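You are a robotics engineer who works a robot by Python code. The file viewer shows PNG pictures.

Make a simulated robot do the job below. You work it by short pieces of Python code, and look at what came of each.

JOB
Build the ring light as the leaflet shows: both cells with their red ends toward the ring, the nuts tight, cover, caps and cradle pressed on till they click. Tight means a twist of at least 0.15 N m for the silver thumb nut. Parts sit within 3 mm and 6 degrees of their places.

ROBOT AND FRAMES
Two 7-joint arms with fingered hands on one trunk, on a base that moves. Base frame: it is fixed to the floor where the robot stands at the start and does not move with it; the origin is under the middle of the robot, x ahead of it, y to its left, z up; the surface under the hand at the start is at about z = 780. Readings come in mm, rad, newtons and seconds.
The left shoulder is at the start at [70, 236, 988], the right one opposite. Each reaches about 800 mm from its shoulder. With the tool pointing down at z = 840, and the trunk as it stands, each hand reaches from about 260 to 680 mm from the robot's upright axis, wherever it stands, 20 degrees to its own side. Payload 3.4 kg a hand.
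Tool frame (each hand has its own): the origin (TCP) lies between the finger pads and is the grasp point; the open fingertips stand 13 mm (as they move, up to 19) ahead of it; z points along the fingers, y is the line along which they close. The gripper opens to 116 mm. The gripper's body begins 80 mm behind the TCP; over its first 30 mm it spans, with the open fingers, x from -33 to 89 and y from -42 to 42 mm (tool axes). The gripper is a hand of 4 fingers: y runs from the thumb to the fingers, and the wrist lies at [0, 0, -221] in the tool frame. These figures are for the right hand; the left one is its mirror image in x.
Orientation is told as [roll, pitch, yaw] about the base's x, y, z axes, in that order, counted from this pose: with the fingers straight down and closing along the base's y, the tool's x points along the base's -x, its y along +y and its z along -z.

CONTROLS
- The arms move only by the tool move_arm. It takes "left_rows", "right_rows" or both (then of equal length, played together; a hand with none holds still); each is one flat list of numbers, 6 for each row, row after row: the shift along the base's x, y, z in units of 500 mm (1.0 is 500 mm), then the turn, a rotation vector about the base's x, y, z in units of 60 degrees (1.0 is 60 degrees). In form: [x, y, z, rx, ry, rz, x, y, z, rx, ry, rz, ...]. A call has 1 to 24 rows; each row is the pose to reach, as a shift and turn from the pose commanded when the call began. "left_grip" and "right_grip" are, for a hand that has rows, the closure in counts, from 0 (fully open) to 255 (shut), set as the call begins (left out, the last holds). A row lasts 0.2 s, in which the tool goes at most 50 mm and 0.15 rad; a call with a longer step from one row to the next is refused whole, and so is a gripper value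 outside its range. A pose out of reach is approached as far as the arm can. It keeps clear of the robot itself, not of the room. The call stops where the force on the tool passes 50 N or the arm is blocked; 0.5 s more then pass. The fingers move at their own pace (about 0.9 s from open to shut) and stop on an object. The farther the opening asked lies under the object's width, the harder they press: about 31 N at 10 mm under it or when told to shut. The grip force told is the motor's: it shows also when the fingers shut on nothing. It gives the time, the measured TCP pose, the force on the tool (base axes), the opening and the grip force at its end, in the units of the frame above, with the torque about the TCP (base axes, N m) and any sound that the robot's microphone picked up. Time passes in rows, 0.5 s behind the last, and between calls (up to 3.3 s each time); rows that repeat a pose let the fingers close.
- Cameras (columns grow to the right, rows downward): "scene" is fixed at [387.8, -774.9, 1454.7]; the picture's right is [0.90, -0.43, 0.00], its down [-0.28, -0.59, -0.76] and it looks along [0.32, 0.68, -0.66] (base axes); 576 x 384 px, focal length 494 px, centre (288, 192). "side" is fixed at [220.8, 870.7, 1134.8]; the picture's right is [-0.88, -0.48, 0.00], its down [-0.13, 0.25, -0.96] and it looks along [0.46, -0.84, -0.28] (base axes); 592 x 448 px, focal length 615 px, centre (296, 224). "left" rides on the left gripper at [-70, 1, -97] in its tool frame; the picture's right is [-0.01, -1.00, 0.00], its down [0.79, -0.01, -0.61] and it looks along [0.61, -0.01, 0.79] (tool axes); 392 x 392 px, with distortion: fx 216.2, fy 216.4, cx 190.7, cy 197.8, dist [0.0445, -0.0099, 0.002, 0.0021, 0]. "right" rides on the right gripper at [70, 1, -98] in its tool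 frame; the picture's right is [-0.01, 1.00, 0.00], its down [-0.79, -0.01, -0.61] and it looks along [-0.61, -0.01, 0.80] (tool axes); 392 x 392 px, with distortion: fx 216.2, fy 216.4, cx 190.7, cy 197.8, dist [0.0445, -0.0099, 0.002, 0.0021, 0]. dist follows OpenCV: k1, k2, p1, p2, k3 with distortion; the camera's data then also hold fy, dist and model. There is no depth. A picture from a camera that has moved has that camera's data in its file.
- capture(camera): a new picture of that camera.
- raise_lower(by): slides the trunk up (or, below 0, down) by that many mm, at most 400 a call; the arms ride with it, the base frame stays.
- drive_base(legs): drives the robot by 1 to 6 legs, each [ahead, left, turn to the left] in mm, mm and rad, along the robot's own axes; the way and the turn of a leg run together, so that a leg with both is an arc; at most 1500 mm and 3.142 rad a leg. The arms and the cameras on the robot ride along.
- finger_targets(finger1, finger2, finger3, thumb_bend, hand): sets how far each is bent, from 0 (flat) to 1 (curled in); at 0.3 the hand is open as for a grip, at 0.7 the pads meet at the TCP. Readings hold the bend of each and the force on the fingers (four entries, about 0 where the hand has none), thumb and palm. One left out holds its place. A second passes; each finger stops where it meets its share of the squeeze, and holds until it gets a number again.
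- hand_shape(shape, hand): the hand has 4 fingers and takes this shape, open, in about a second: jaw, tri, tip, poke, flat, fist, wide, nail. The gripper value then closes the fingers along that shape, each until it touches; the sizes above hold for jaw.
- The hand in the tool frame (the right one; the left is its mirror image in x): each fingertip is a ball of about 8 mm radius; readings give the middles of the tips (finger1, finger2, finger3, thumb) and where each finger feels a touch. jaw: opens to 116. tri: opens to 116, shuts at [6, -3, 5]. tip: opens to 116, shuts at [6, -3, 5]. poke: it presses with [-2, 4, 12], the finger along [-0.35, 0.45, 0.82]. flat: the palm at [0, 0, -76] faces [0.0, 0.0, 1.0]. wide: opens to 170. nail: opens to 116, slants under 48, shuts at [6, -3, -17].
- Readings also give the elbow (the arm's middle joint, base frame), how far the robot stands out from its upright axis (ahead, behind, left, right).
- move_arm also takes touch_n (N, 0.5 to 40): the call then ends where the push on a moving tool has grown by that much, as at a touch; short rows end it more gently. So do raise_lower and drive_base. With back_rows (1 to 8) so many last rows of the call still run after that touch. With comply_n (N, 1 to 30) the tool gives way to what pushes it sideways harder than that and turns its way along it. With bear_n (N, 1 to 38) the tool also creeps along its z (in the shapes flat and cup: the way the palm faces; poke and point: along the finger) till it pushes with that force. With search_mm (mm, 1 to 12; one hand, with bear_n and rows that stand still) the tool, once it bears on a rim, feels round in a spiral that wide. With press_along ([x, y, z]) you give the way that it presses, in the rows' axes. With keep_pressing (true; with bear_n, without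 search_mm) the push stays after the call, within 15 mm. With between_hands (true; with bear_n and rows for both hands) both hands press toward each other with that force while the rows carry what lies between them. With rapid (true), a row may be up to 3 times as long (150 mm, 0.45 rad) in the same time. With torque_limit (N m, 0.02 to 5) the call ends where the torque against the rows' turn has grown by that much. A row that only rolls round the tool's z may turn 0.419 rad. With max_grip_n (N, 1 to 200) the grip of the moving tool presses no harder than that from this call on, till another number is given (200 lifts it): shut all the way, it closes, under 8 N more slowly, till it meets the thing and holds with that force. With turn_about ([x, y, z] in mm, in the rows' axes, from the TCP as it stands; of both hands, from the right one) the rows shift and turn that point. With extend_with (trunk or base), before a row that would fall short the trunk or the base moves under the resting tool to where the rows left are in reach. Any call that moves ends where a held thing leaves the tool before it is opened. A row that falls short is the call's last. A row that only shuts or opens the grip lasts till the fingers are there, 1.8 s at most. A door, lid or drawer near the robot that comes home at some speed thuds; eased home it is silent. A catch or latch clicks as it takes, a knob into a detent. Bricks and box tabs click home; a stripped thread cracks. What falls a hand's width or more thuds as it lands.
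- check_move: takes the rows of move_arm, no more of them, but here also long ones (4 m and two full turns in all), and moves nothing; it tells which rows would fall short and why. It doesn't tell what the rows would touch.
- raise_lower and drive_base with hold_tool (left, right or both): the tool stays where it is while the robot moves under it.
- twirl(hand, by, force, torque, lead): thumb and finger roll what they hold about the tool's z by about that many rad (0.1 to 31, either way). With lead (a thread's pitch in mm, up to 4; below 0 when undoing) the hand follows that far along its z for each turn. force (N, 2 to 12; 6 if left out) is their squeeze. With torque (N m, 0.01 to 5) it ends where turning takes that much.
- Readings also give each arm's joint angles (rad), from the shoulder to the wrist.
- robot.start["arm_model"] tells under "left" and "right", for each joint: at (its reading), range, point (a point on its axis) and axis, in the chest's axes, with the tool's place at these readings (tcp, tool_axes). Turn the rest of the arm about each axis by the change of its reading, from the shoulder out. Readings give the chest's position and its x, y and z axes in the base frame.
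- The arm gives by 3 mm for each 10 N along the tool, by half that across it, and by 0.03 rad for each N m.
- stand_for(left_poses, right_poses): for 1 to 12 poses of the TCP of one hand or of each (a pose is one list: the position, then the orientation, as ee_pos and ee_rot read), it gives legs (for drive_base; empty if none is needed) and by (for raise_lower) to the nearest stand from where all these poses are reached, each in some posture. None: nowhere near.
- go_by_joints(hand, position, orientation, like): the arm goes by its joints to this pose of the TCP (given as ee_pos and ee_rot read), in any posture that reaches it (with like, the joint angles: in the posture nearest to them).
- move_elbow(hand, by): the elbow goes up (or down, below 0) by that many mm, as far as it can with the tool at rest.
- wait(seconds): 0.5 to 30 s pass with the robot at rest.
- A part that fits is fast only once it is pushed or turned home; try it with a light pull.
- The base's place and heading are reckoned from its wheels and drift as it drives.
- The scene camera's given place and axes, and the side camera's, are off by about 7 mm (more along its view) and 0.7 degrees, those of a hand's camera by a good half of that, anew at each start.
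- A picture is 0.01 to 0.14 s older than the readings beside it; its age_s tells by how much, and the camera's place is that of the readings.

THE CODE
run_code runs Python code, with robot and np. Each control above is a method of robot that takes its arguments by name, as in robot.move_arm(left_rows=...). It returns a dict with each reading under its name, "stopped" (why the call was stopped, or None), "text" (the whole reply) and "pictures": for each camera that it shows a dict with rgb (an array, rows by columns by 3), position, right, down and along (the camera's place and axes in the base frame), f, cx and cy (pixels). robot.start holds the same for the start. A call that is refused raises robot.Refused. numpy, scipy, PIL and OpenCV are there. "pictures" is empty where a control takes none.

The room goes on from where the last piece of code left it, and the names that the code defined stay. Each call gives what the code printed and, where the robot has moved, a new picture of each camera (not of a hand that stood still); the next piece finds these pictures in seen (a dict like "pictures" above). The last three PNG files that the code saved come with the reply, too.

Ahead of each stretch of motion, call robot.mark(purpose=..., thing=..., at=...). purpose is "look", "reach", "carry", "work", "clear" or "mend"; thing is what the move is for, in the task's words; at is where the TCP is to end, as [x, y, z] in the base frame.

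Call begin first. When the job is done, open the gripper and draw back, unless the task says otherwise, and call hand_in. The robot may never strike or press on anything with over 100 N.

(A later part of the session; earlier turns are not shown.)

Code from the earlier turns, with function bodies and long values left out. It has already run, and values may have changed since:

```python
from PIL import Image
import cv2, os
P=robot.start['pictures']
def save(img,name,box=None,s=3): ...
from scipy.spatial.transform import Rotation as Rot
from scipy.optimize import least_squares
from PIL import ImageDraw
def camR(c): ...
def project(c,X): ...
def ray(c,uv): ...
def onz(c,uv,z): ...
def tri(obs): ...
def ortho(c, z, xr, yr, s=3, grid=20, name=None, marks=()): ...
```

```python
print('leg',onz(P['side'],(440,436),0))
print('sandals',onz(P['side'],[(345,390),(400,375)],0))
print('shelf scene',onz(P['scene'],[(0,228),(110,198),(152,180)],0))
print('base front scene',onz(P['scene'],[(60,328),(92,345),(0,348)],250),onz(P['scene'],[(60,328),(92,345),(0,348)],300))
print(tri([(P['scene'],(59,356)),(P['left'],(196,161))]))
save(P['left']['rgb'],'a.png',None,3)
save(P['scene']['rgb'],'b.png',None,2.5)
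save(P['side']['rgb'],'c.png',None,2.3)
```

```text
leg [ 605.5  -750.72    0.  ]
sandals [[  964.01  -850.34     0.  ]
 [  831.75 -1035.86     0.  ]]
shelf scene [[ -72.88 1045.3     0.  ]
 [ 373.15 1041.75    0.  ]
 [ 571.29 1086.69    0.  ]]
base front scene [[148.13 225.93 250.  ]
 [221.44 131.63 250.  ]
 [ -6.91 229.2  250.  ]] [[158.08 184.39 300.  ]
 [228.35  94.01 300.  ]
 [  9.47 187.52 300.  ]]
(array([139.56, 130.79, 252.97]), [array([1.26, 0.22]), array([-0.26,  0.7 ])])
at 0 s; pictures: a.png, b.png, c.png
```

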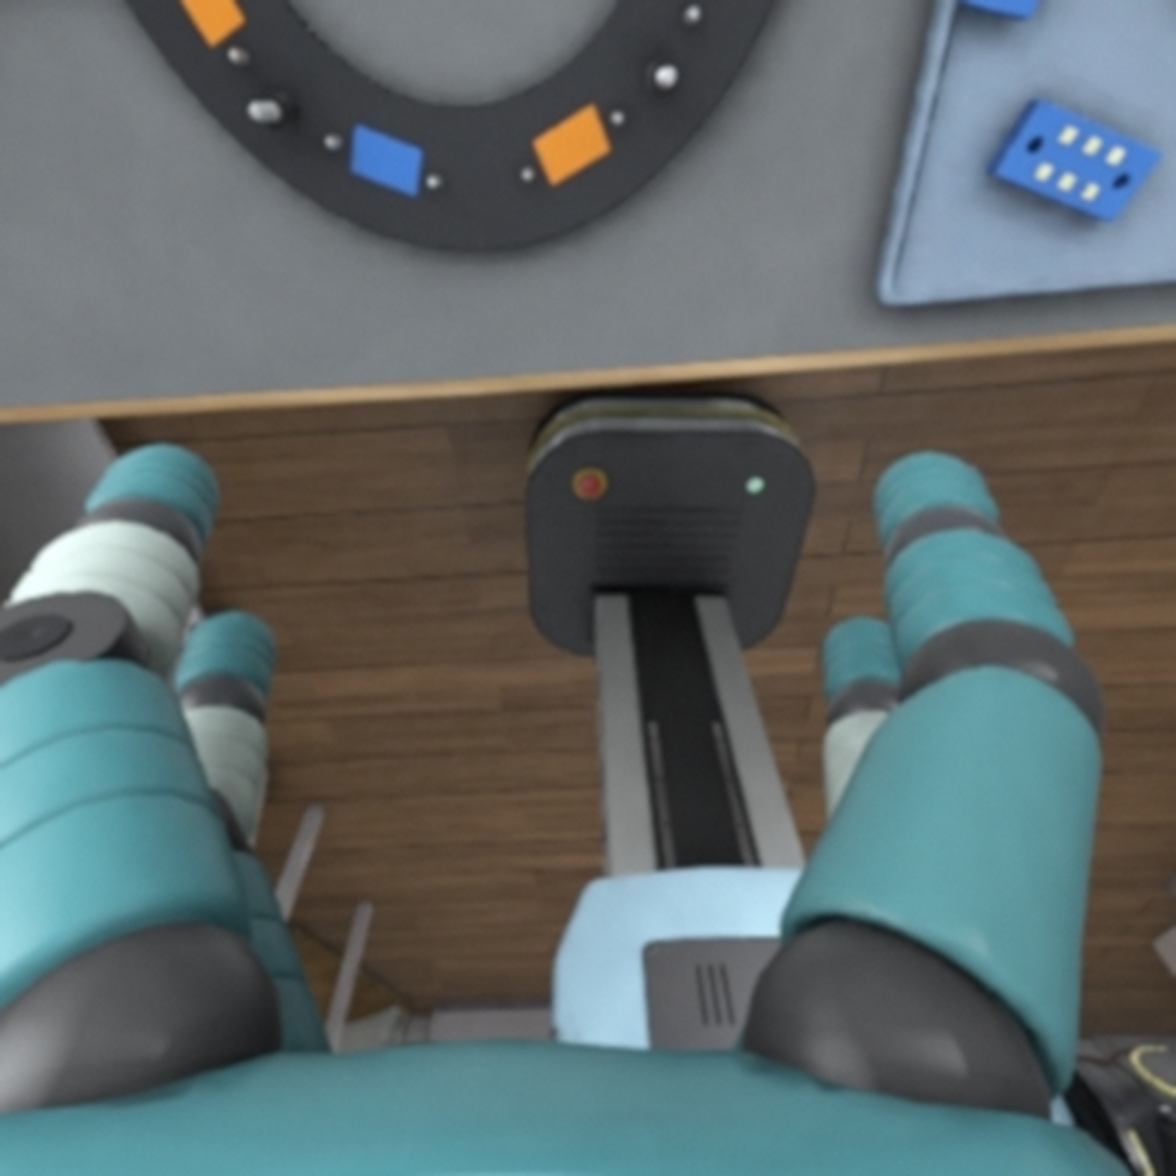

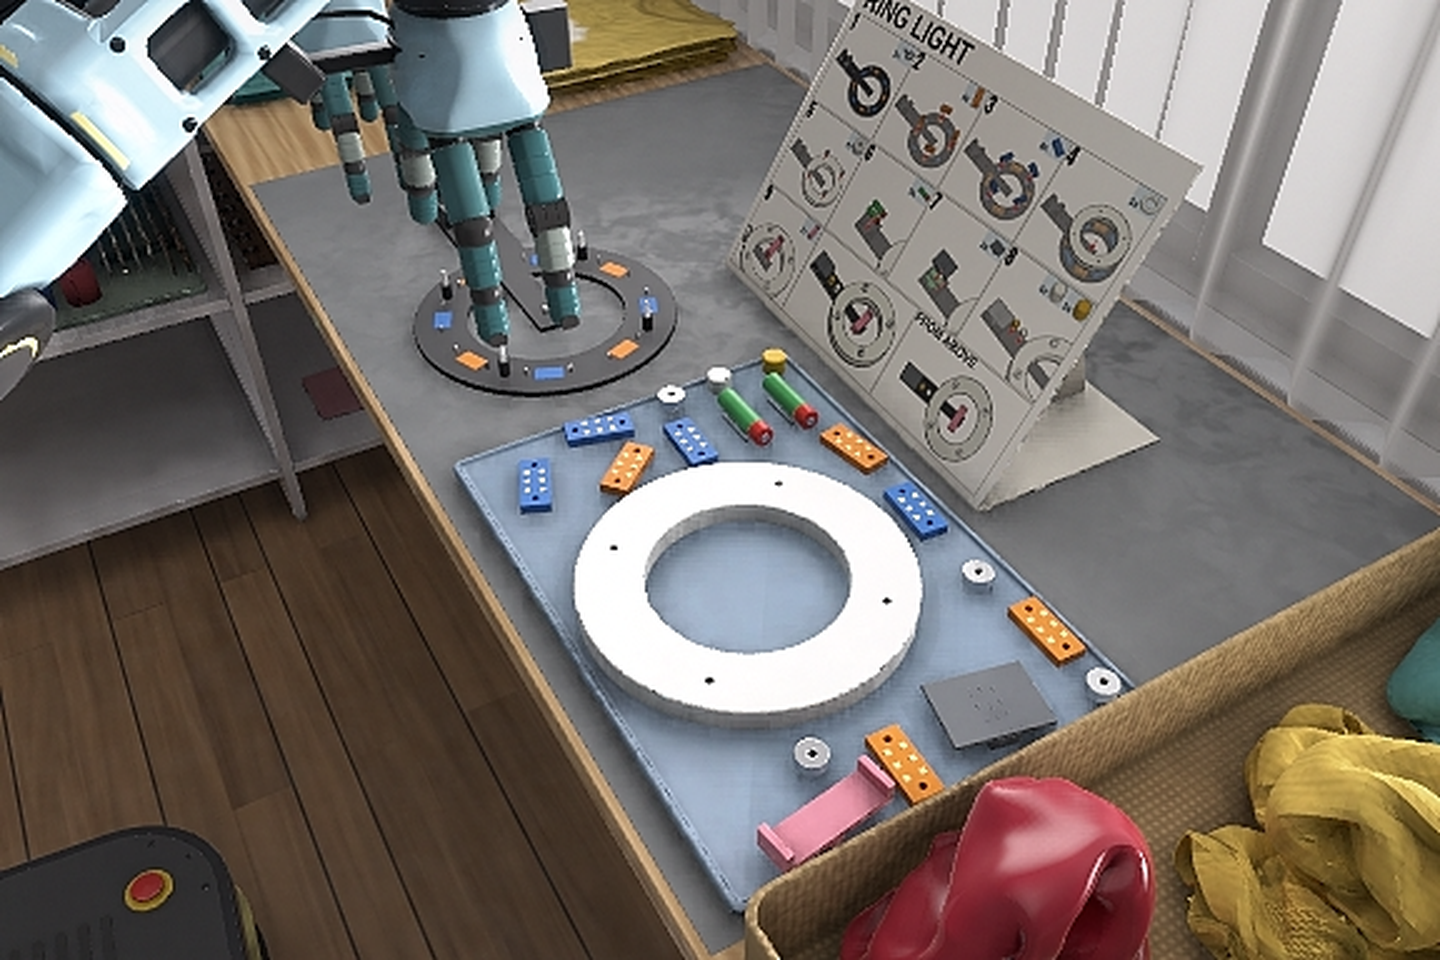

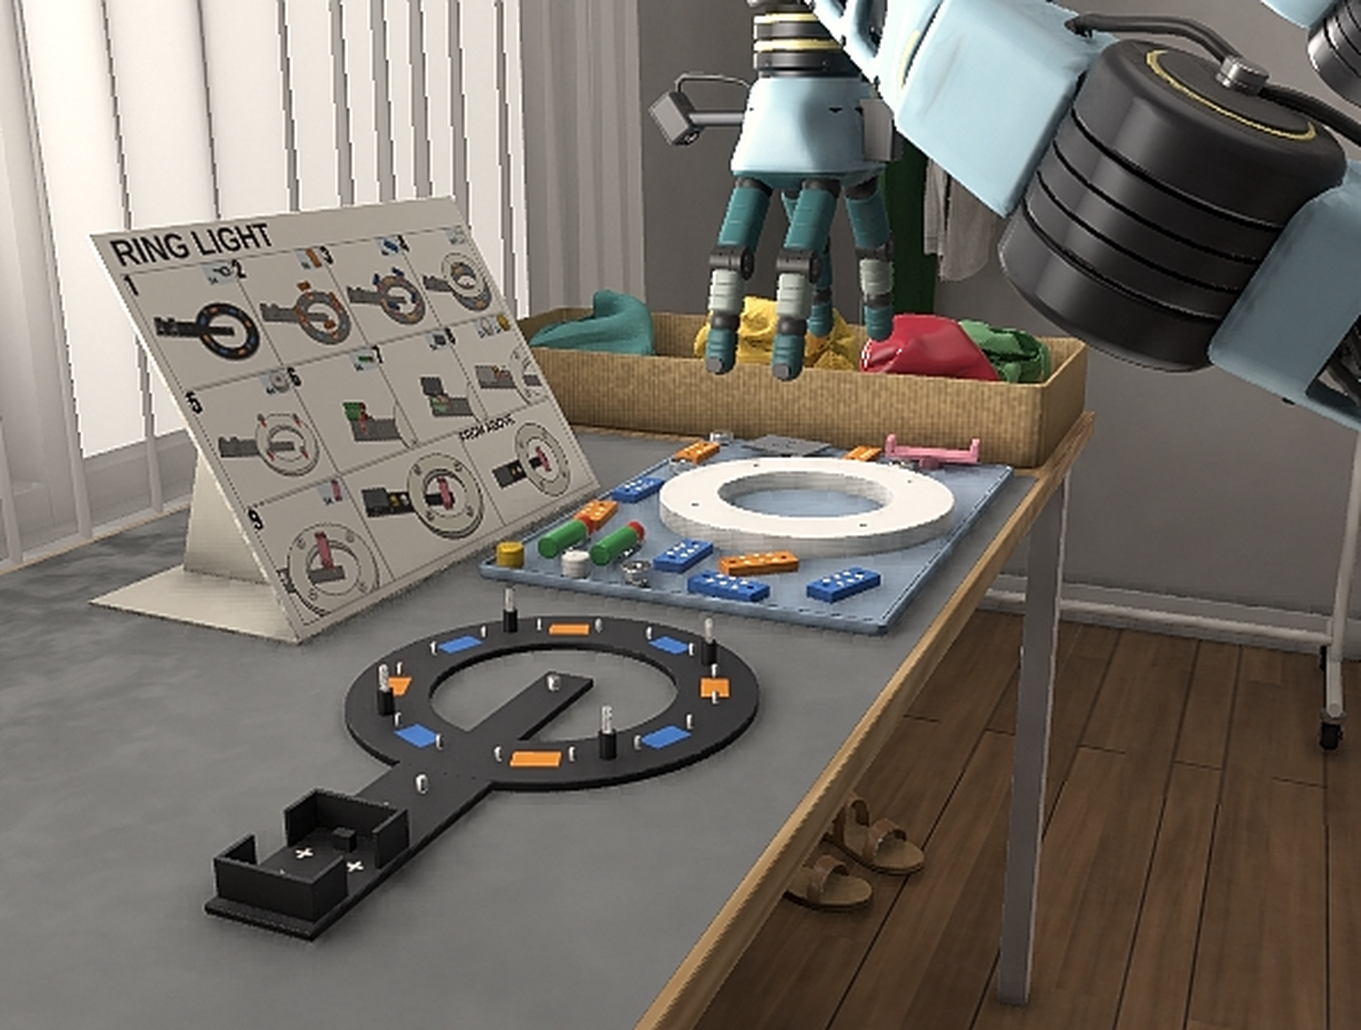

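```python
def refine(c,uv,r=2.0,dark=True,it=4):
    g=np.asarray(c['rgb']).astype(float).max(2) if dark else np.asarray(c['rgb']).astype(float).min(2)
    u,v=uv
    for _ in range(it):
        R=int(r*2+2);x0,y0=int(round(u)),int(round(v))
        ys,xs=np.mgrid[max(y0-R,0):min(y0+R+1,g.shape[0]),max(x0-R,0):min(x0+R+1,g.shape[1])]
        p=g[ys,xs];d=np.hypot(xs-u,ys-v)
        bg=np.median(p[(d>r)&(d<r+1.2)])
        w=np.clip((bg-p) if dark else (p-bg),0,None)*np.clip(r+.5-d,0,1)
        w=np.clip(w-0.15*w.max(),0,None)
        if w.sum()==0:break
        u,v=(w*xs).sum()/w.sum(),(w*ys).sum()/w.sum()
    return np.array([u,v])
def colmask(rgb,col):
    a=np.asarray(rgb).astype(float);R,G,B=a[...,0],a[...,1],a[...,2]
    return (R-B) if col=='o' else (B-R)
def padc(c,uv,col,r):
    m=colmask(c['rgb'],col);x0,y0=int(round(uv[0])),int(round(uv[1]))
    top=np.median(m[y0-1:y0+2,x0-1:x0+2])
    from scipy import ndimage as ni
    lab,n=ni.label(m>top*.5);k=lab[y0,x0];mk=ni.binary_dilation(lab==k,iterations=2)
    w=np.clip((m/top-.1)/.8,0,1)*mk;ys,xs=np.mgrid[:m.shape[0],:m.shape[1]]
    return np.array([(w*xs).sum(),(w*ys).sum()])/w.sum()
S=lambda p:np.array([160+p[0]/4.5-.5,80+p[1]/4.5-.5]); Rr=lambda p:np.array([40+p[0]/4-.5,60+p[1]/4-.5])
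Sb=lambda p:np.array([200+p[0]/6-.5,170+p[1]/6-.5]); Sa=lambda p:np.array([70+p[0]/5-.5,240+p[1]/5-.5]); L=lambda p:np.array(p)/3-.5
F={'B1a':dict(scene=(241,476),right=(983,223),side=(949,511),left=(1035,145)),'B1b':dict(scene=(244,536),right=(903,197),left=(1121,181)),
'B2a':dict(scene=(315,413),right=(1017,317),side=(760,511)),'B2b':dict(scene=(402,399),right=(981,390)),
'O1a':dict(scene=(426,450),right=(905,387),side=(710,443)),'O1b':dict(scene=(391,505),right=(859,336),side=(846,433)),
'B3a':dict(scene=(503,405),right=(914,461),side=(555,430)),'B3b':dict(scene=(542,456),right=(839,464)),
'O2a':dict(scene=(786,419),right=(774,619)),'O2b':dict(scene=(848,462),right=(710,627)),
'B4a':dict(scene=(904,523),right=(640,633)),'B4b':dict(scene=(953,581),right=(575,634)),
'O3a':dict(scene=(1132,735),right=(415,653)),'O3b':dict(scene=(1199,803),right=(352,656)),
'O4a':dict(scene=(878,970),right=(273,457)),'O4b':dict(scene=(941,1054),right=(200,459)),
'R1':dict(scene=(384,626),right=(706,278),side=(1052,350)),'R2':dict(scene=(682,510),right=(712,527),side=(613,296)),
'R3':dict(scene=(876,721),right=(462,548),side=(773,193)),'R4':dict(scene=(557,864),right=(403,308),side=(1175,236)),
'N1':dict(scene=(488,349),right=(984,477)),'N2':dict(scene=(1041,668),right=(477,641)),'N3':dict(scene=(1266,866),right=(292,665)),'N4':dict(scene=(742,996),right=(263,374))}
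conv=dict(scene=S,right=Rr,side=Sb,left=L)
OB=[]
for k,d in F.items():
    for cn,p in d.items():
        u0=conv[cn](p);u=refine(P[cn],u0,3 if cn=='left' else 1.6)
        if np.linalg.norm(u-u0)>.8: print('moved',k,cn,u-u0);u=u0
        OB.append((k,cn,u))
# pads, numbered around
pads={'p0':('o',dict(side=Sa((815,451)))),'p1':('b',dict(side=Sa((1098,402)),scene=S((77,215)),left=L((386,160)))),
'p2':('o',dict(side=Sa((1205,293)),scene=S((130,289)),left=L((572,145)),right=project(P['right'],[574,140,788]))),
'p3':('b',dict(side=Sa((1106,203)),scene=S((268,311)),right=project(P['right'],[631,93,788]))),
'p4':('o',dict(side=Sa((888,168)),scene=S((402,268)))),'p5':('b',dict(side=Sa((652,201)))),
'p6':('o',dict(scene=S((386,125)),right=project(P['right'],[745,227,788]))),'p7':('b',dict(side=Sa((557,399))))}
for k,(col,d) in pads.items():
    for cn,u0 in d.items():
        u=padc(P[cn],u0,col,5);print(k,cn,u0,u);OB.append((k,cn,u))
def adj(c,p):
    c=dict(c);R=camR(c)@Rot.from_rotvec(p[3:6]).as_matrix().T
    c['right'],c['down'],c['along']=R;c['position']=c['position']+p[:3];return c
names=sorted(set(o[0] for o in OB));cams=['scene','side','right','left']
X0={}
for n in names:
    o=[(P[c],u) for k,c,u in OB if k==n]
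    X0[n]=onz(o[-1][0],o[-1][1],790)
def res(x,out=False):
    C={c:adj(P[c],x[6*i:6*i+6]) for i,c in enumerate(cams)}
    X={n:x[24+3*i:27+3*i] for i,n in enumerate(names)}
    zp,zm,zr,zn,cx,cy,rad,th,pitch=x[-9:]
    r=[]
    for k,c,u in OB:
        off=.5 if c in('scene','side') else 0
        r+=list((project(C[c],X[k])-(u+off))/.3)
    for i,c in enumerate(cams):
        sp,sr=(5,.008) if i<2 else (2.5,.004)
        r+=list(x[6*i:6*i+3]/sp)+list(x[6*i+3:6*i+6]/sr)
    for n in names:
        z={'p':zp,'B':zm,'O':zm,'R':zr,'N':zn}[n[0]];r.append((X[n][2]-z)/.1)
        if n[0]=='p':
            a=th+int(n[1])*np.pi/4*-1*-1
            r+=list((X[n][:2]-[cx+rad*np.cos(a),cy+rad*np.sin(a)])/.2)
        if n[-1]=='a': r.append((np.linalg.norm(X[n]-X[n[:-1]+'b'])-pitch)/.2)
    if out:return C,X
    return np.array(r)
x0=np.r_[np.zeros(24),np.concatenate([X0[n] for n in names]),785,795,805,800,665,190,100,np.radians(115),40]
so=least_squares(res,x0,loss='soft_l1');C0,X=res(so.x,True)
print(so.cost,so.x[-9:],np.degrees(so.x[-2]));print(so.x[:24].reshape(4,6)*[1,1,1,57.3,57.3,57.3])
for n in names:print(n,X[n])
print(np.abs(so.fun[:2*len(OB)]).max()*.3, so.fun[:2*len(OB)].std()*.3)
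```

```text
moved B1a side [ 1.12 -0.82]
moved O2b right [0.5  1.12]
p0 side [232.5 329.7] [232.58 329.72]
p1 side [289.1 319.9] [288.79 320.08]
p1 scene [176.61 127.28] [176.65 127.46]
p1 left [128.17  52.83] [128.3   53.03]
p2 side [310.5 298.1] [310.37 298.47]
p2 scene [188.39 143.72] [188.19 143.73]
p2 left [190.17  47.83] [190.19  47.9 ]
p2 right [382.   109.93] [382.1  109.92]
p3 side [290.7 280.1] [291.07 280.18]
p3 scene [219.06 148.61] [219.07 148.8 ]
p3 right [340.98 141.07] [341.08 140.66]
p4 side [247.1 273.1] [247.22 273.17]
p4 scene [248.83 139.06] [248.99 139.17]
p5 side [199.9 279.7] [199.49 279.8 ]
p6 scene [245.28 107.28] [245.16 107.37]
p6 right [381.64 188.24] [381.87 187.79]
p7 side [180.9 319.3] [181.22 319.52]
18.448864344974652 [782.65 793.65 802.88 797.31 663.83 199.94  98.63   2.04  40.35] 117.12534983710734
[[ 1.76 -1.2  -5.13 -0.42  0.24  0.05]
 [-3.15  0.45 -5.5   0.21  0.11 -0.4 ]
 [-2.62  2.94  4.93  0.3  -0.06 -0.11]
 [ 3.64 -2.38 -0.41 -0.07 -0.09  0.25]]
B1a [577.38 -22.04 793.64]
B1b [565.41 -60.62 793.64]
B2a [622.89   5.91 793.65]
B2b [662.63  -1.   793.64]
B3a [704.39 -26.93 793.66]
B3b [706.1  -67.24 793.65]
B4a [ 831.18 -177.23  793.64]
B4b [ 831.38 -217.58  793.65]
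N1 [714.16  12.13 797.31]
N2 [ 832.89 -280.47  797.31]
N3 [ 850.25 -403.13  797.31]
N4 [ 645.32 -370.7   797.3 ]
O1a [660.   -41.16 793.64]
O1b [630.97 -69.22 793.64]
O2a [819.88 -91.73 793.64]
O2b [ 829.13 -131.02  793.65]
O3a [ 846.91 -324.24  793.65]
O3b [ 849.27 -364.51  793.65]
O4a [ 696.04 -379.41  793.65]
O4b [ 697.56 -419.71  793.64]
R1 [ 597.31 -148.4   802.87]
R2 [ 741.58 -136.55  802.88]
R3 [ 753.42 -280.88  802.87]
R4 [ 608.81 -292.9   802.88]
p0 [618.83 287.71 782.65]
p1 [569.92 230.2  782.66]
p2 [576.11 154.98 782.67]
p3 [633.58 106.07 782.66]
p4 [708.75 112.13 782.65]
p5 [757.69 169.67 782.64]
p6 [751.61 244.9  782.64]
p7 [694.15 293.88 782.64]
0.8859080941300022 0.13370595397540735
at 0 s; pictures: none, as the robot has not moved
```

```python
for c in('scene','side'):
    C0[c]['cx']-=.5;C0[c]['cy']-=.5
ortho(C0['scene'],793.6,(520,900),(-460,60),2.8,20,'a.png')
ortho(C0['side'],782.7,(530,800),(60,500),3.4,20,'b.png')
F25=lambda p:np.array(p)/2.5-.5;F23=lambda p:np.array(p)/2.3-.5
TR=tri([(C0['scene'],F25((1203,167))),(C0['side'],F23((453,197)))]);BL=tri([(C0['scene'],F25((728,268))),(C0['side'],F23((300,641)))]);BR=tri([(C0['scene'],F25((980,508))),(C0['side'],F23((600,486)))])
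print(TR,BL,BR)
TR,BL,BR=TR[0],BL[0],BR[0];TL=BL+TR-BR;print(TL,project(C0['side'],TL),F23((90,235)))
def rect(c,s=3.3):
    W=int(np.linalg.norm(BR-BL)*s);H=int(np.linalg.norm(TR-BR)*s)
    a,b=np.meshgrid(np.linspace(0,1,W),np.linspace(0,1,H))
    Xw=TL+a[...,None]*(TR-TL)+b[...,None]*(BL-TL);uv=project(c,Xw).astype(np.float32)
    return cv2.remap(np.asarray(c['rgb']),uv[...,0],uv[...,1],cv2.INTER_CUBIC)
Image.fromarray(np.vstack([rect(C0['scene']),rect(C0['side'])])).save('c.png')
print('basket corner',tri([(C0['scene'],F25((752,900))),(C0['side'],F23((1052,388)))]))
```

```text
(array([1030.06, -204.82, 1042.43]), [array([-0.2 ,  0.52]), array([-0.2 , -0.39])]) (array([861.71, 206.94, 777.73]), [array([ 0.23, -0.44]), array([0.55, 0.6 ])]) (array([ 881.9 , -212.45,  783.93]), [array([-0.25,  0.37]), array([-0.29, -0.29])])
[1009.87  214.57 1036.23] [ 40.32 105.49] [ 38.63 101.67]
basket corner (array([ 540.68, -481.13,  863.06]), [array([-3.95,  3.39]), array([-2.8 , -1.13])])
at 0 s; pictures: a.png, b.png, c.png
```

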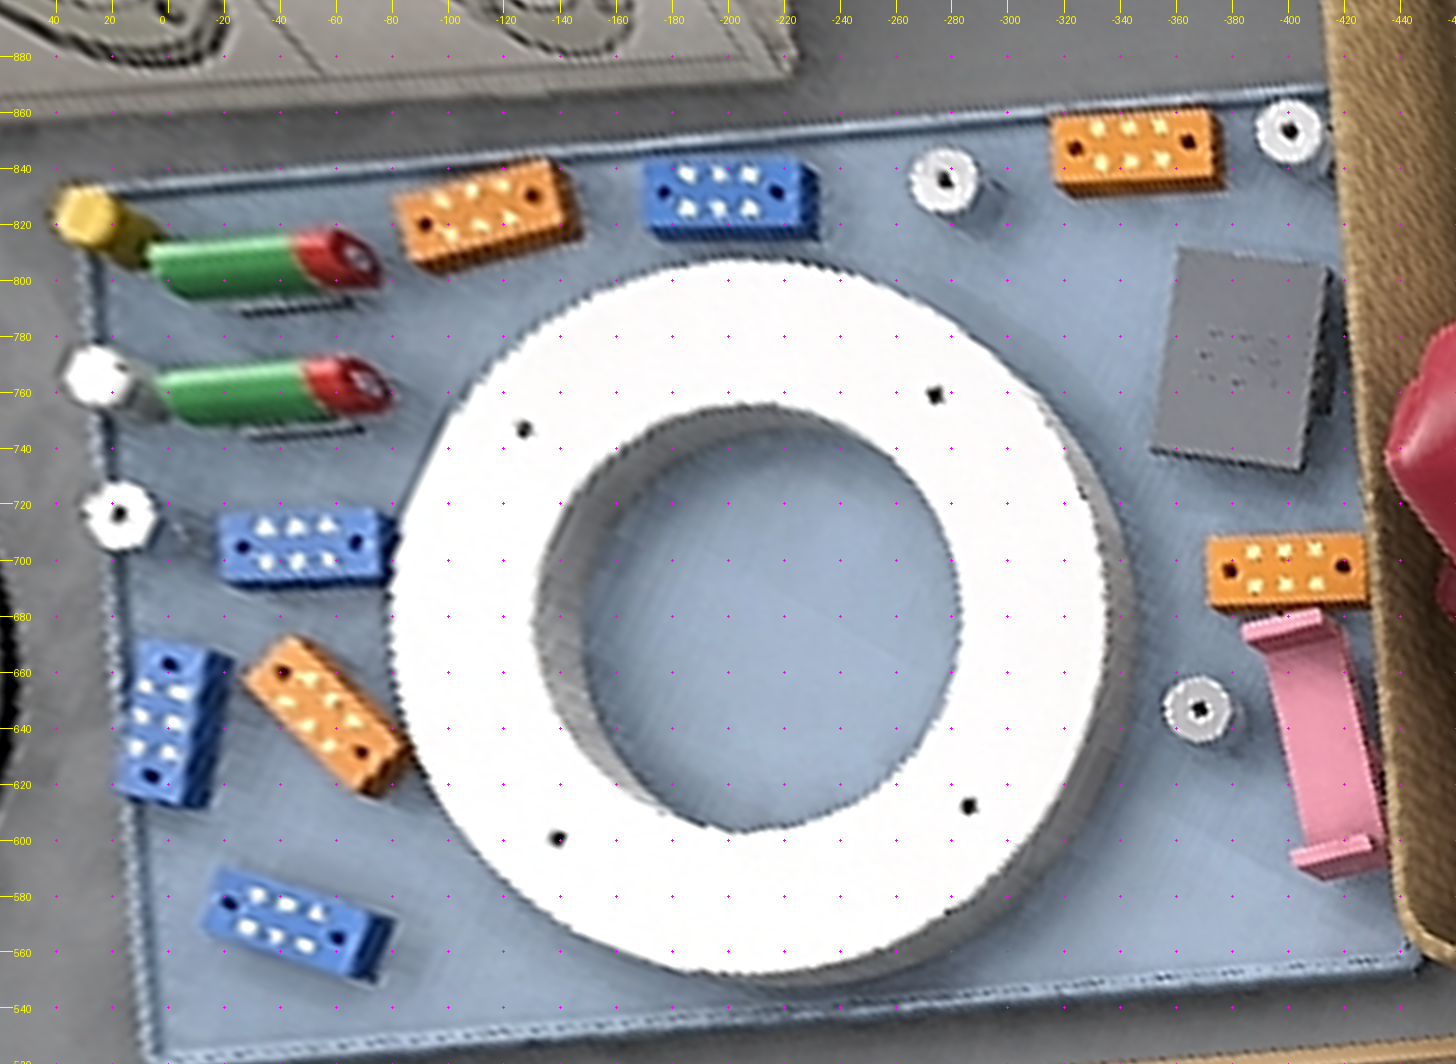

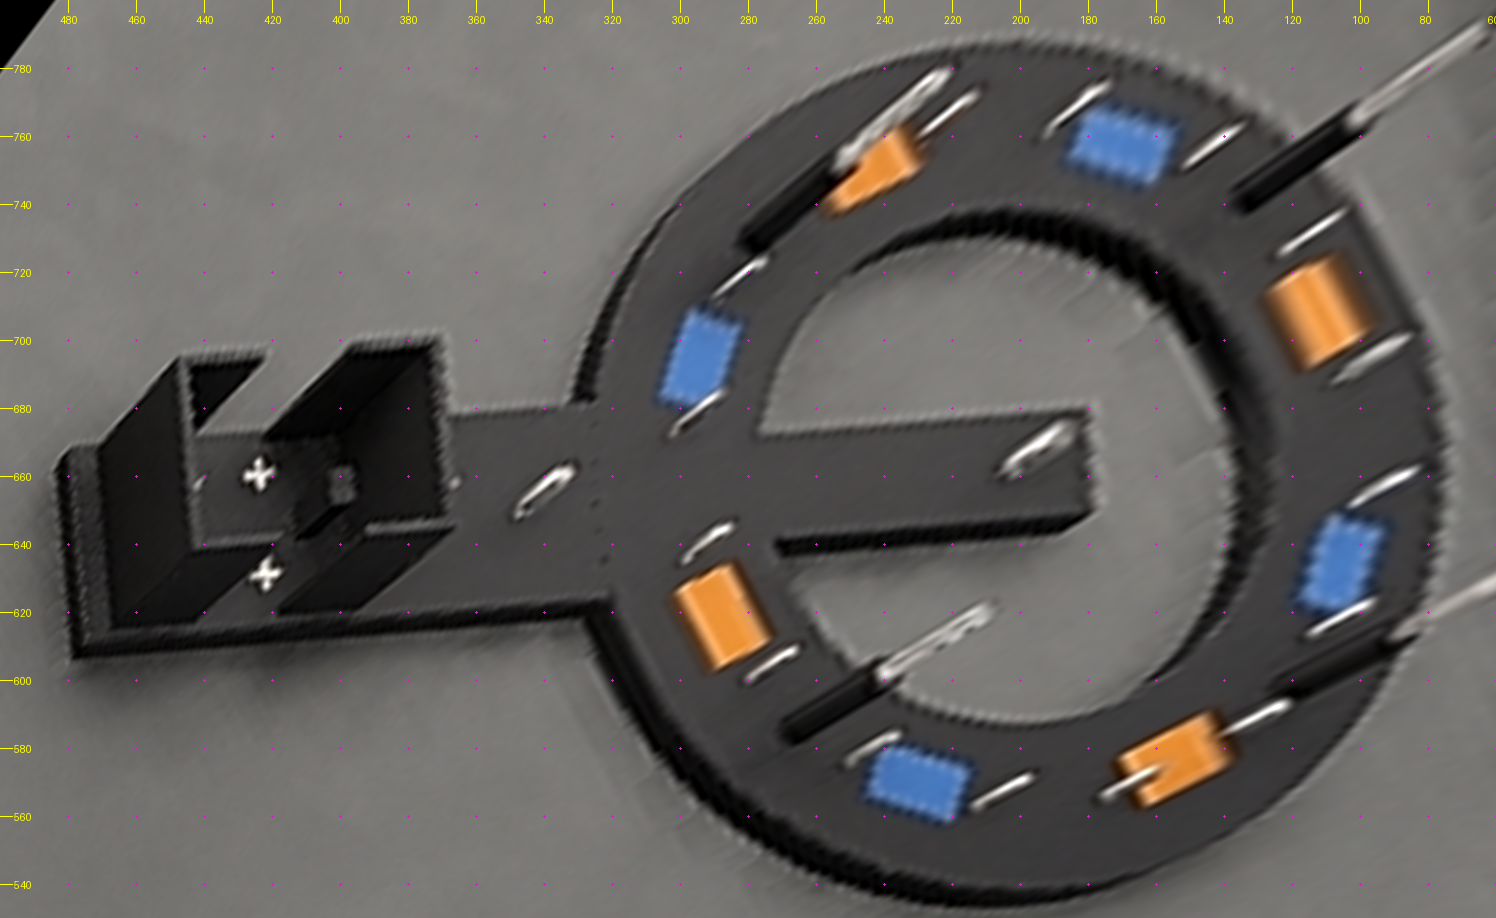

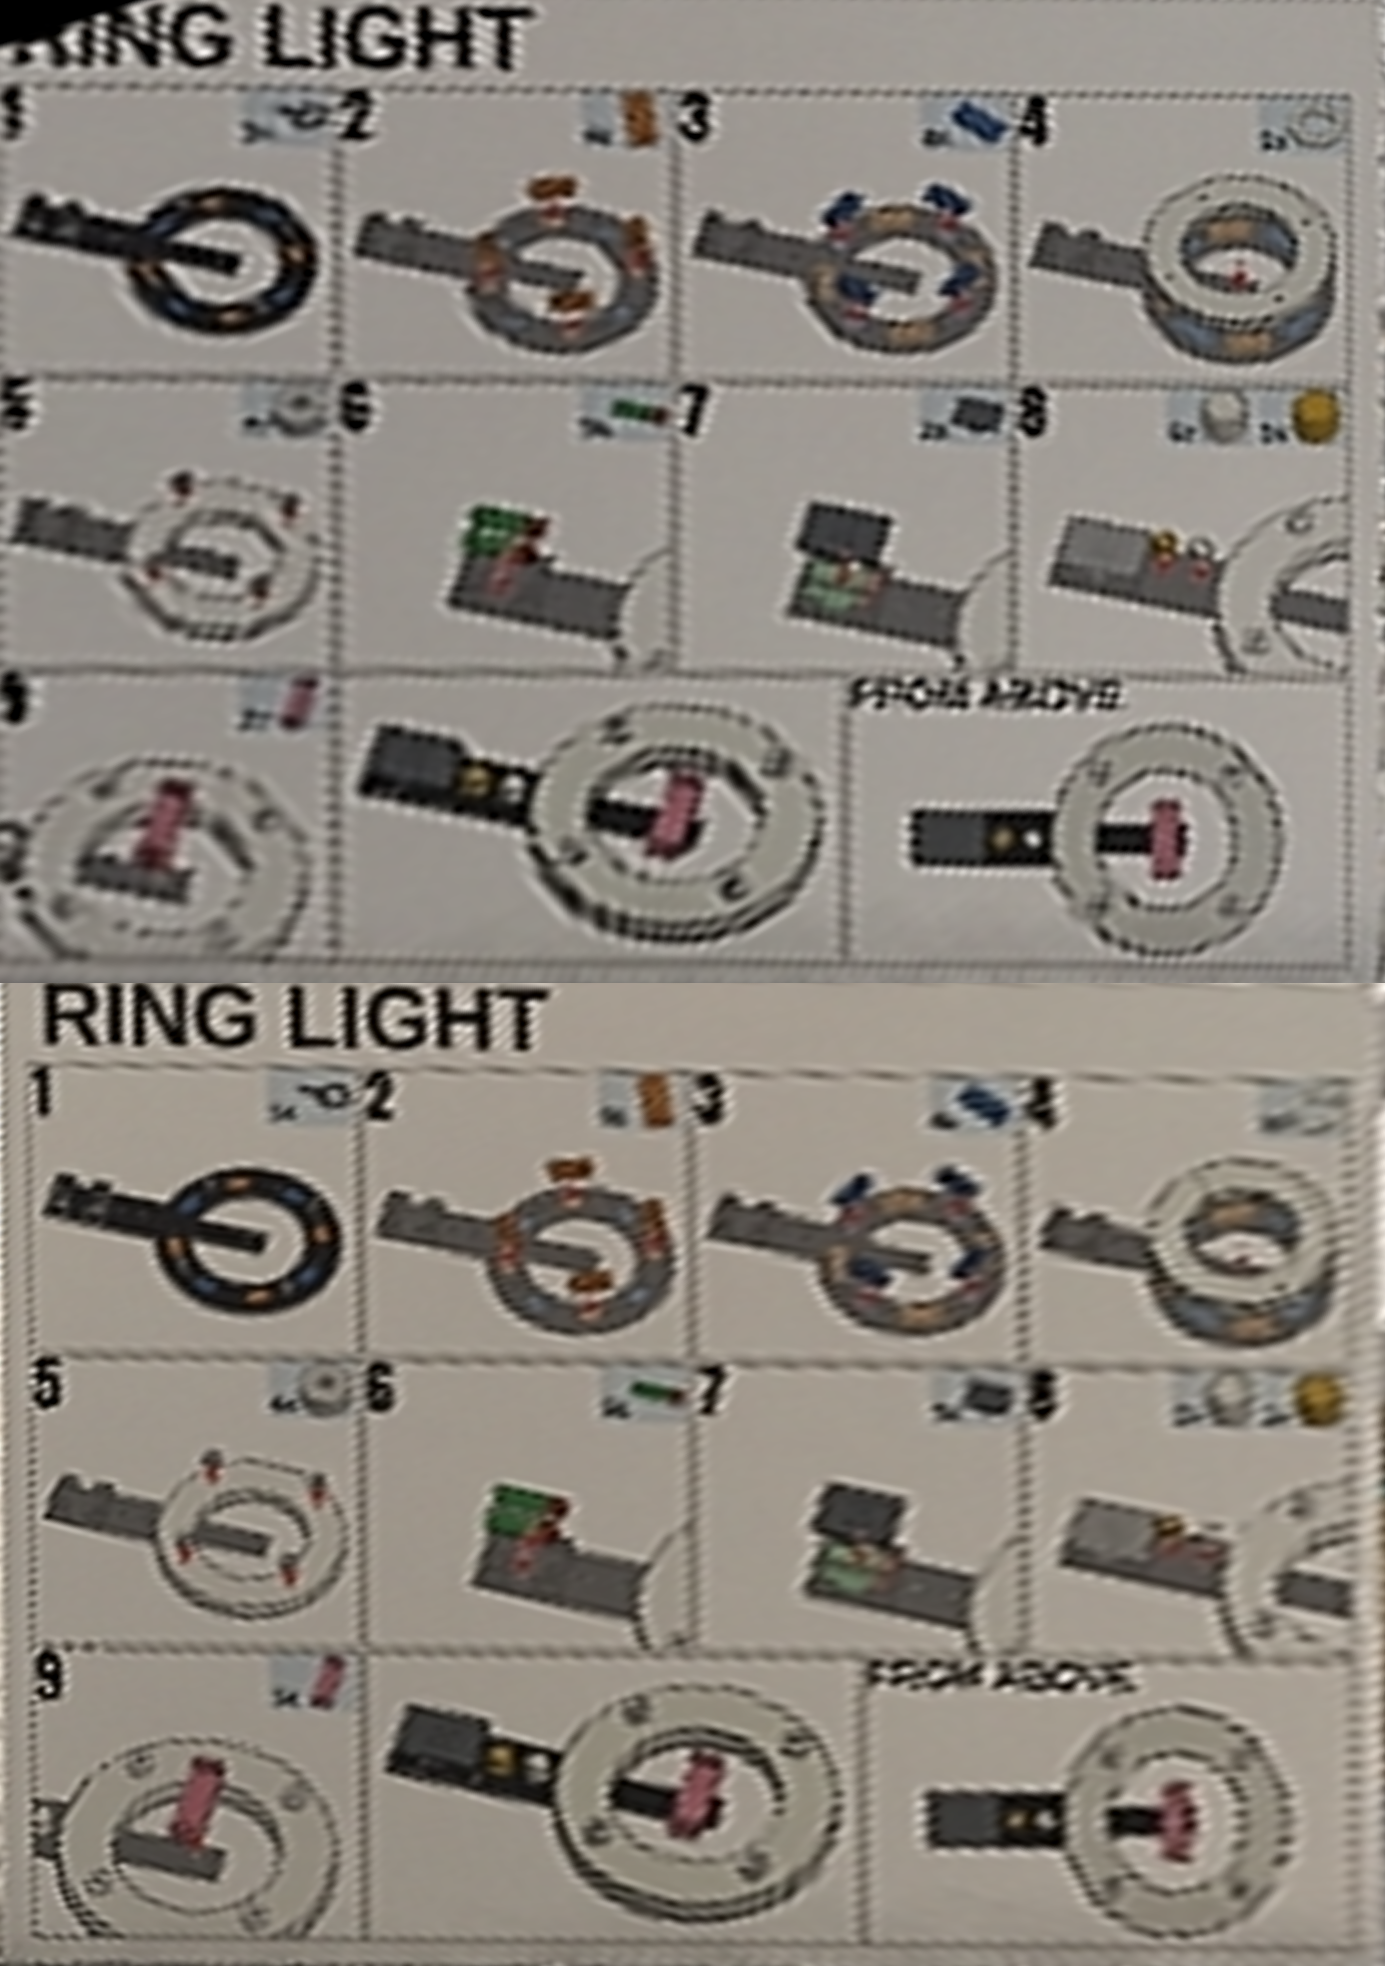

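```python
AM=robot.start['arm_model']
R0=np.diag([-1.,1,-1])
def rotm(rpy): return Rot.from_euler('xyz',rpy).as_matrix()@R0
def rpy_of(R): return Rot.from_matrix(R@R0).as_euler('xyz')
def yawR(deg): return rotm([0,0,np.radians(deg)])
def fk(h,q):
    m=AM[h];R=np.eye(3);t=np.zeros(3);pts=[];axs=[]
    for i in range(7):
        p=np.array(m['point'][i]);a=np.array(m['axis'][i]);a=a/np.linalg.norm(a)
        pts.append(R@p+t);axs.append(R@a)
        Ri=Rot.from_rotvec(a*(q[i]-m['at'][i])).as_matrix()
        t=R@(p-Ri@p)+t;R=R@Ri
    return R@np.array(m['tcp'])+t,R@np.array(m['tool_axes']).T,np.array(pts),np.array(axs)
for h in('left','right'):
    p,R,pts,_=fk(h,robot.start[h+'_joint angles'])
    print(np.linalg.norm(pts[3]-pts[1]),np.linalg.norm(pts[5]-pts[3]))
    q=np.array(robot.start[h+'_joint angles']);
    for q4 in(0.035,0.3,.6): 
        q[3]=q4;pp=fk(h,q)[2];print(q4,np.linalg.norm(pp[5]-pp[1]))
MOD={k:((X[k+'a']+X[k+'b'])/2,np.degrees(np.arctan2(*(X[k+'a']-X[k+'b'])[1::-1]))) for k in['O1','O2','O3','O4','B1','B2','B3','B4']}
print(MOD)
def pose(x,y,z,yaw): return [float(x),float(y),float(z),0,0,float(np.radians(yaw))]
picks=[pose(850,-403,800,0),pose(848,-344,797,92),pose(697,-400,797,92),pose(571,-41,797,72),pose(635,-420,810,10)]
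pl=[pose(619,288,796,27),pose(570,230,796,72),pose(576,155,796,117),pose(694,294,796,-18),pose(752,245,796,117),pose(729,278,830,0)]
for nm,ps in[('picks',picks),('places',pl),('all',picks+pl)]:
    r=robot.stand_for(right_poses=ps);print(nm,r['text'])
r=robot.stand_for(right_poses=[pose(772,-390,800,0),pose(643,435,820,0)]);print(r['text'])
```

```text
275.0786076662329 304.8949163356626
0.035 578.0541624936543
0.3 579.2210212284135
0.6 568.3267569438334
275.0228000371705 304.84123868692933
0.035 577.9212533937331
0.3 579.1264543662639
0.6 568.2775682056744
{'O1': (array([645.49, -55.19, 793.64]), np.float64(44.02412111613147)), 'O2': (array([ 824.5 , -111.37,  793.64]), np.float64(103.2548735780952)), 'O3': (array([ 848.09, -344.38,  793.65]), np.float64(93.36094709752534)), 'O4': (array([ 696.8 , -399.56,  793.65]), np.float64(92.15787462730201)), 'B1': (array([571.39, -41.33, 793.64]), np.float64(72.75830420760569)), 'B2': (array([642.76,   2.45, 793.65]), np.float64(170.13095188129915)), 'B3': (array([705.24, -47.08, 793.65]), np.float64(92.42595104449994)), 'B4': (array([ 831.28, -197.4 ,  793.64]), np.float64(90.2949320083549))}
picks legs: [[300.0, -75.0, 0.0], [0.0, 0.0, 0.262]]
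by: 0.0
places legs: [[300.0, 225.0, 0.0]]
by: 0.0
all legs: [[450.0, 75.0, 0.0], [0.0, 0.0, 0.524]]
by: 300.0
legs: [[450.0, 225.0, 0.0], [0.0, 0.0, 0.262]]
by: 0.0
at 0 s; pictures: scene, side
```

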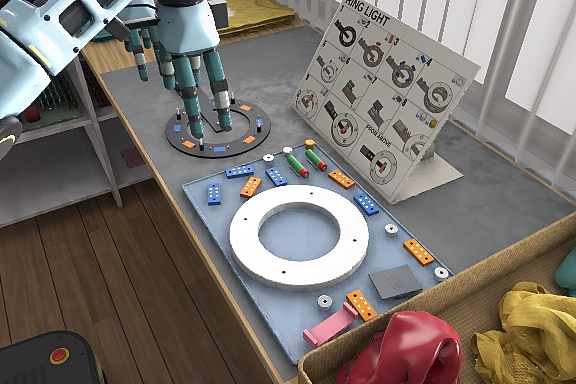

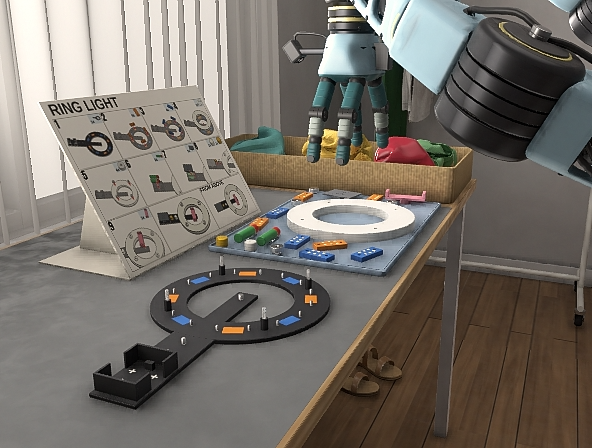

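```python
import time
def rel(stand,ps):
    bx,by,hd,up=stand;a=np.radians(hd);out=[]
    for p in ps:
        dx,dy=p[0]-bx,p[1]-by
        out.append([float(dx*np.cos(a)+dy*np.sin(a)-3.9),float(-dx*np.sin(a)+dy*np.cos(a)),float(p[2]-up),0,0,float((p[5]-a+np.pi)%(2*np.pi)-np.pi)])
    return out
def ok(stand,p,h='right'):
    r=robot.stand_for(**{h+'_poses':rel(stand,[p])})
    return r.get('legs')==[] and r.get('by')==0
T=dict(N3=pose(850,-403,850,0),O3=pose(848,-344,797,92),O4=pose(697,-400,797,92),B1=pose(571,-41,797,72),B1h=pose(571,-41,860,72),O1=pose(645,-55,860,44),cr=pose(635,-420,810,10),
 p0=pose(619,288,796,27),p1=pose(570,230,796,72),p2=pose(576,155,796,117),p7=pose(694,294,796,-18),p6=pose(752,245,796,117),s1=pose(586,266,830,90),s2=pose(729,278,830,90),box=pose(643,435,815,90))
for st in[(290,110,15,100),(270,100,20,150),(300,130,10,150),(320,130,10,200),(260,130,25,200),(300,160,15,200)]:
    t=time.time();print(st,[k for k,p in T.items() if not ok(st,p)],time.time()-t)
```

```text
(290, 110, 15, 100) ['N3', 'O3', 'B1', 'B1h', 'O1', 'p7', 'p6', 's2', 'box'] 6.416223049163818
(270, 100, 20, 150) ['N3', 'O3', 'B1', 'B1h', 'p7', 'p6', 's2', 'box'] 6.201011657714844
(300, 130, 10, 150) ['N3', 'O3', 'B1', 'B1h', 'p7', 'p6', 's2', 'box'] 6.221005439758301
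(320, 130, 10, 200) ['N3', 'O3', 'B1', 'B1h', 'p7', 'p6', 's2', 'box'] 6.245671272277832
(260, 130, 25, 200) ['N3', 'O3', 'O4', 'B1', 'B1h', 'p7', 'p6', 'box'] 6.131318092346191
(300, 160, 15, 200) ['N3', 'O3', 'O4', 'B1', 'B1h', 'box'] 6.107363700866699
at 0 s; pictures: scene, side
```

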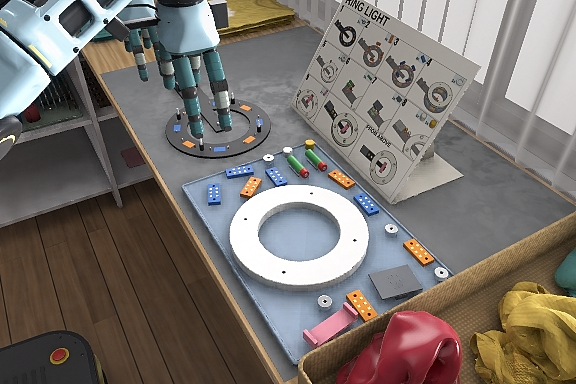

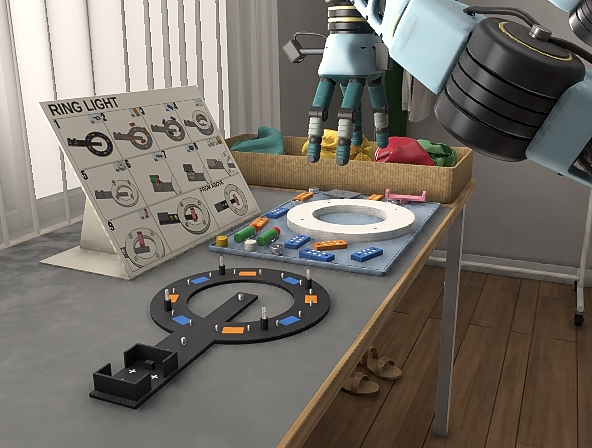

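```python
ST=robot.start
def rows_from(p0,R0_,poses):
    rows=[]
    for p,R in poses:
        rows+=list((np.array(p)-p0)/500)+list(Rot.from_matrix(R@R0_.T).as_rotvec()/np.radians(60))
    return [float(v) for v in rows]
def chk(stand,ps,h='right'):
    q=rel(stand,ps)
    rows=rows_from(np.array(ST[h+'_ee_pos']),rotm(ST[h+'_ee_rot']),[(p[:3],rotm(p[3:])) for p in q])
    return robot.check_move(**{h+'_rows':rows})
st=(290,110,15,120)
for k,p in T.items():
    t=time.time();r=chk(st,[p]);print(k,r['text'][:400].replace('\n',' | '),round(time.time()-t,1))
print(r.keys())
```

```text
N3 every row is in reach | right fingertips at the last pose, as now bent (base frame): [[402.0, -571.0, 725.0], [438.0, -581.0, 725.0], [404.0, -709.0, 725.0], [367.0, -699.0, 725.0]] 0.3
O3 every row is in reach | right fingertips at the last pose, as now bent (base frame): [[348.0, -586.0, 672.0], [356.0, -549.0, 672.0], [485.0, -579.0, 672.0], [476.0, -616.0, 672.0]] 0.2
O4 every row is in reach | right fingertips at the last pose, as now bent (base frame): [[187.0, -601.0, 672.0], [196.0, -564.0, 672.0], [324.0, -594.0, 672.0], [316.0, -631.0, 672.0]] 0.3
B1 right hand would fall short: row 1 (row 1: joint 4 at its end (1 is at the shoulder); short by 132.0 mm and 0.244 rad; the last pose is in reach with the trunk moved by 100.0 mm; with extend_with the robot looks for a place from which the rows are in reach) | right fingertips at the last pose, as now bent (base frame): [[161.0, -198.0, 672.0], [182.0, -166.0, 672.0], [293.0, -238.0, 672.0], [272.0,  0.5
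B1h right hand would fall short: row 1 (row 1: joint 4 at its end (1 is at the shoulder); short by 110.0 mm and 0.227 rad; the last pose is in reach with the trunk moved by 150.0 mm; with extend_with the robot looks for a place from which the rows are in reach) | right fingertips at the last pose, as now bent (base frame): [[161.0, -198.0, 735.0], [182.0, -166.0, 735.0], [293.0, -238.0, 735.0], [272.0,  0.5
O1 right hand would fall short: row 1 (row 1: joint 4 at its end (1 is at the shoulder); short by 13.0 mm and 0.017 rad; the last pose is in reach with the trunk moved by 50.0 mm; with extend_with the robot looks for a place from which the rows are in reach) | right fingertips at the last pose, as now bent (base frame): [[246.0, -202.0, 735.0], [280.0, -184.0, 735.0], [343.0, -299.0, 735.0], [310.0, -3 0.4
cr every row is in reach | right fingertips at the last pose, as now bent (base frame): [[178.0, -533.0, 685.0], [216.0, -537.0, 685.0], [204.0, -668.0, 685.0], [166.0, -665.0, 685.0]] 0.3
p0 every row is in reach | right fingertips at the last pose, as now bent (base frame): [[326.0, 148.0, 671.0], [364.0, 156.0, 671.0], [391.0, 27.0, 671.0], [354.0, 19.0, 671.0]] 0.4
p1 every row is in reach | right fingertips at the last pose, as now bent (base frame): [[231.0, 64.0, 671.0], [251.0, 96.0, 671.0], [362.0, 24.0, 671.0], [341.0, -8.0, 671.0]] 0.2
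p2 every row is in reach | right fingertips at the last pose, as now bent (base frame): [[222.0, -62.0, 671.0], [214.0, -25.0, 671.0], [343.0, 2.0, 671.0], [351.0, -35.0, 671.0]] 0.2
p7 right hand would fall short: row 1 (row 1: the arm would meet the robot's body; short by 47.0 mm and 0.052 rad; another posture of the arm reaches the last pose; with extend_with the robot looks for a place from which the rows are in reach) | right fingertips at the last pose, as now bent (base frame): [[453.0, 139.0, 671.0], [485.0, 119.0, 671.0], [412.0, 8.0, 671.0], [381.0, 29.0, 671.0]] 0.5
p6 every row is in reach | right fingertips at the last pose, as now bent (base frame): [[415.0, -21.0, 671.0], [407.0, 16.0, 671.0], [537.0, 43.0, 671.0], [544.0, 6.0, 671.0]] 0.2
s1 every row is in reach | right fingertips at the last pose, as now bent (base frame): [[252.0, 73.0, 705.0], [262.0, 110.0, 705.0], [390.0, 76.0, 705.0], [380.0, 39.0, 705.0]] 0.2
s2 every row is in reach | right fingertips at the last pose, as now bent (base frame): [[394.0, 48.0, 705.0], [403.0, 85.0, 705.0], [531.0, 50.0, 705.0], [521.0, 14.0, 705.0]] 0.2
box right hand would fall short: row 1 (row 1: the arm would meet the robot's body; short by 81.0 mm and 0.175 rad; no clear posture reaches the last pose from here; it does with the base 71.0 mm ahead and 71.0 to the left; it does with the tool turned by [0.244, -0.07, 0.0] rad about the base axes; with extend_with the robot looks for a place from which the rows are in reach) | right fingertips at the  0.7
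dict_keys(['stopped', 'text', 'right hand would fall short', 'right fingertips at the last pose, as now bent (base frame)', 'pictures'])
at 0 s; pictures: scene, side
```

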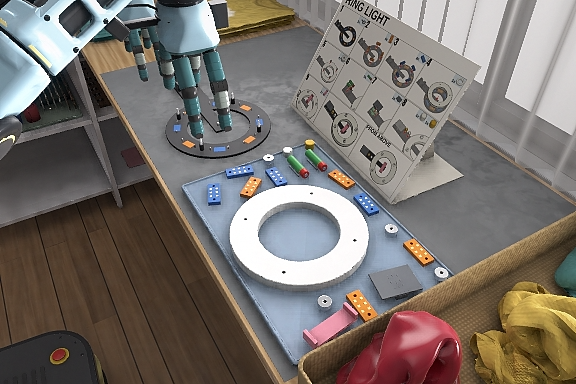

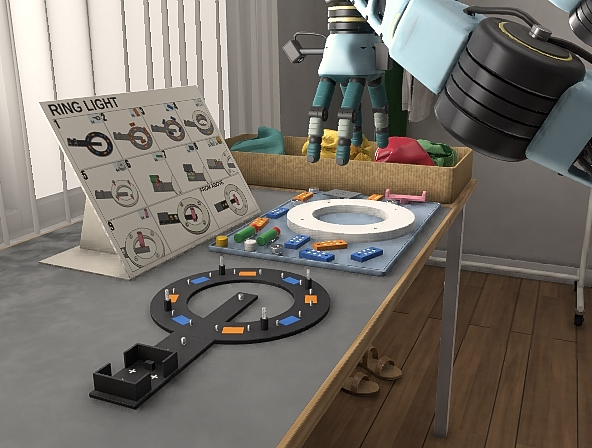

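```python
PADS={k:X[k].copy() for k in X if k[0]=='p'}
def seqchk(stand,items,h='right',pre=[]):
    out=[]
    for nm,(pk,pl) in items.items():
        ps=pre+[pose(pk[0],pk[1],870,pk[2]),pose(pk[0],pk[1],797,pk[2]),pose(pk[0],pk[1],860,pk[2]),pose(pl[0],pl[1],860,pl[2]),pose(pl[0],pl[1],795,pl[2])]
        r=chk(stand,ps,h);t=r['text'].split('\n')[0]
        if not t.startswith('every'): out.append(nm+': '+t[28:150])
    return out
def it(m,ym,p,yp): return ((MOD[m][0][0],MOD[m][0][1],ym),(PADS[p][0],PADS[p][1],yp))
OR={'O1':it('O1',44,'p0',27),'O2':it('O2',103,'p6',117),'O3':it('O3',93,'p2',117),'O4':it('O4',-88,'p4',27)}
BLU={'B1':it('B1',73,'p1',72),'B2':it('B2',170,'p7',162),'B3':it('B3',92,'p3',162),'B4':it('B4',90,'p5',72)}
NU={'N1':((714,12,90),(729,278,90)),'N3':((850,-403,0),(742,134,45)),'N4':((645,-370,0),(586,266,45))}
for st in[(270,110,15,170),(250,110,15,170),(280,130,10,170),(240,100,20,150),(260,130,15,220),(200,130,15,170),(190,110,20,170)]:
    print(st);
    for l in seqchk(st,{**OR,**BLU,**NU}):print('   ',l)
```

```text
(270, 110, 15, 170)
    B1:  row 1, 2, 3, 4 (row 1: joint 4 at its end (1 is at the shoulder); short by 100.0 mm and 0.209 rad; another posture of the
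    N4:  row 4 (row 4: joint 4 at its end (1 is at the shoulder); short by 395.0 mm and 0.471 rad; another posture of the arm reac
(250, 110, 15, 170)
    B1:  row 1, 2, 3, 4 (row 1: joint 4 at its end (1 is at the shoulder); short by 71.0 mm and 0.157 rad; another posture of the 
(280, 130, 10, 170)
    B1:  row 1, 2, 3, 4 (row 1: joint 4 at its end (1 is at the shoulder); short by 92.0 mm and 0.209 rad; another posture of the 
(240, 100, 20, 150)
    B1:  row 1, 2, 3, 4 (row 1: joint 4 at its end (1 is at the shoulder); short by 82.0 mm and 0.157 rad; another posture of the 
(260, 130, 15, 220)
    B1:  row 1, 2, 3, 4 (row 1: joint 4 at its end (1 is at the shoulder); short by 97.0 mm and 0.175 rad; another posture of the 
    N3:  row 2 (row 2: the arm is stretched; short by 23.0 mm and 0.0 rad; another posture of the arm reaches the last pose; with 
(200, 130, 15, 170)
    O3:  row 1, 2, 3 (row 1: the arm is stretched; short by 5.0 mm and 0.017 rad; another posture of the arm reaches the last pose
    O4:  row 3 (row 3: joint 7 at its end (1 is at the shoulder); short by 29.0 mm and 0.0 rad; another posture of the arm reaches
    N3:  row 1, 2, 3 (row 1: the arm is stretched; short by 59.0 mm and 0.017 rad; another posture of the arm reaches the last pos
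(190, 110, 20, 170)
    O3:  row 2 (row 2: the arm is stretched; short by 12.0 mm and 0.0 rad; another posture of the arm reaches the last pose; with 
    N3:  row 1, 2, 3 (row 1: the arm is stretched; short by 37.0 mm and 0.017 rad; another posture of the arm reaches the last pos
at 0 s; pictures: scene, side
```

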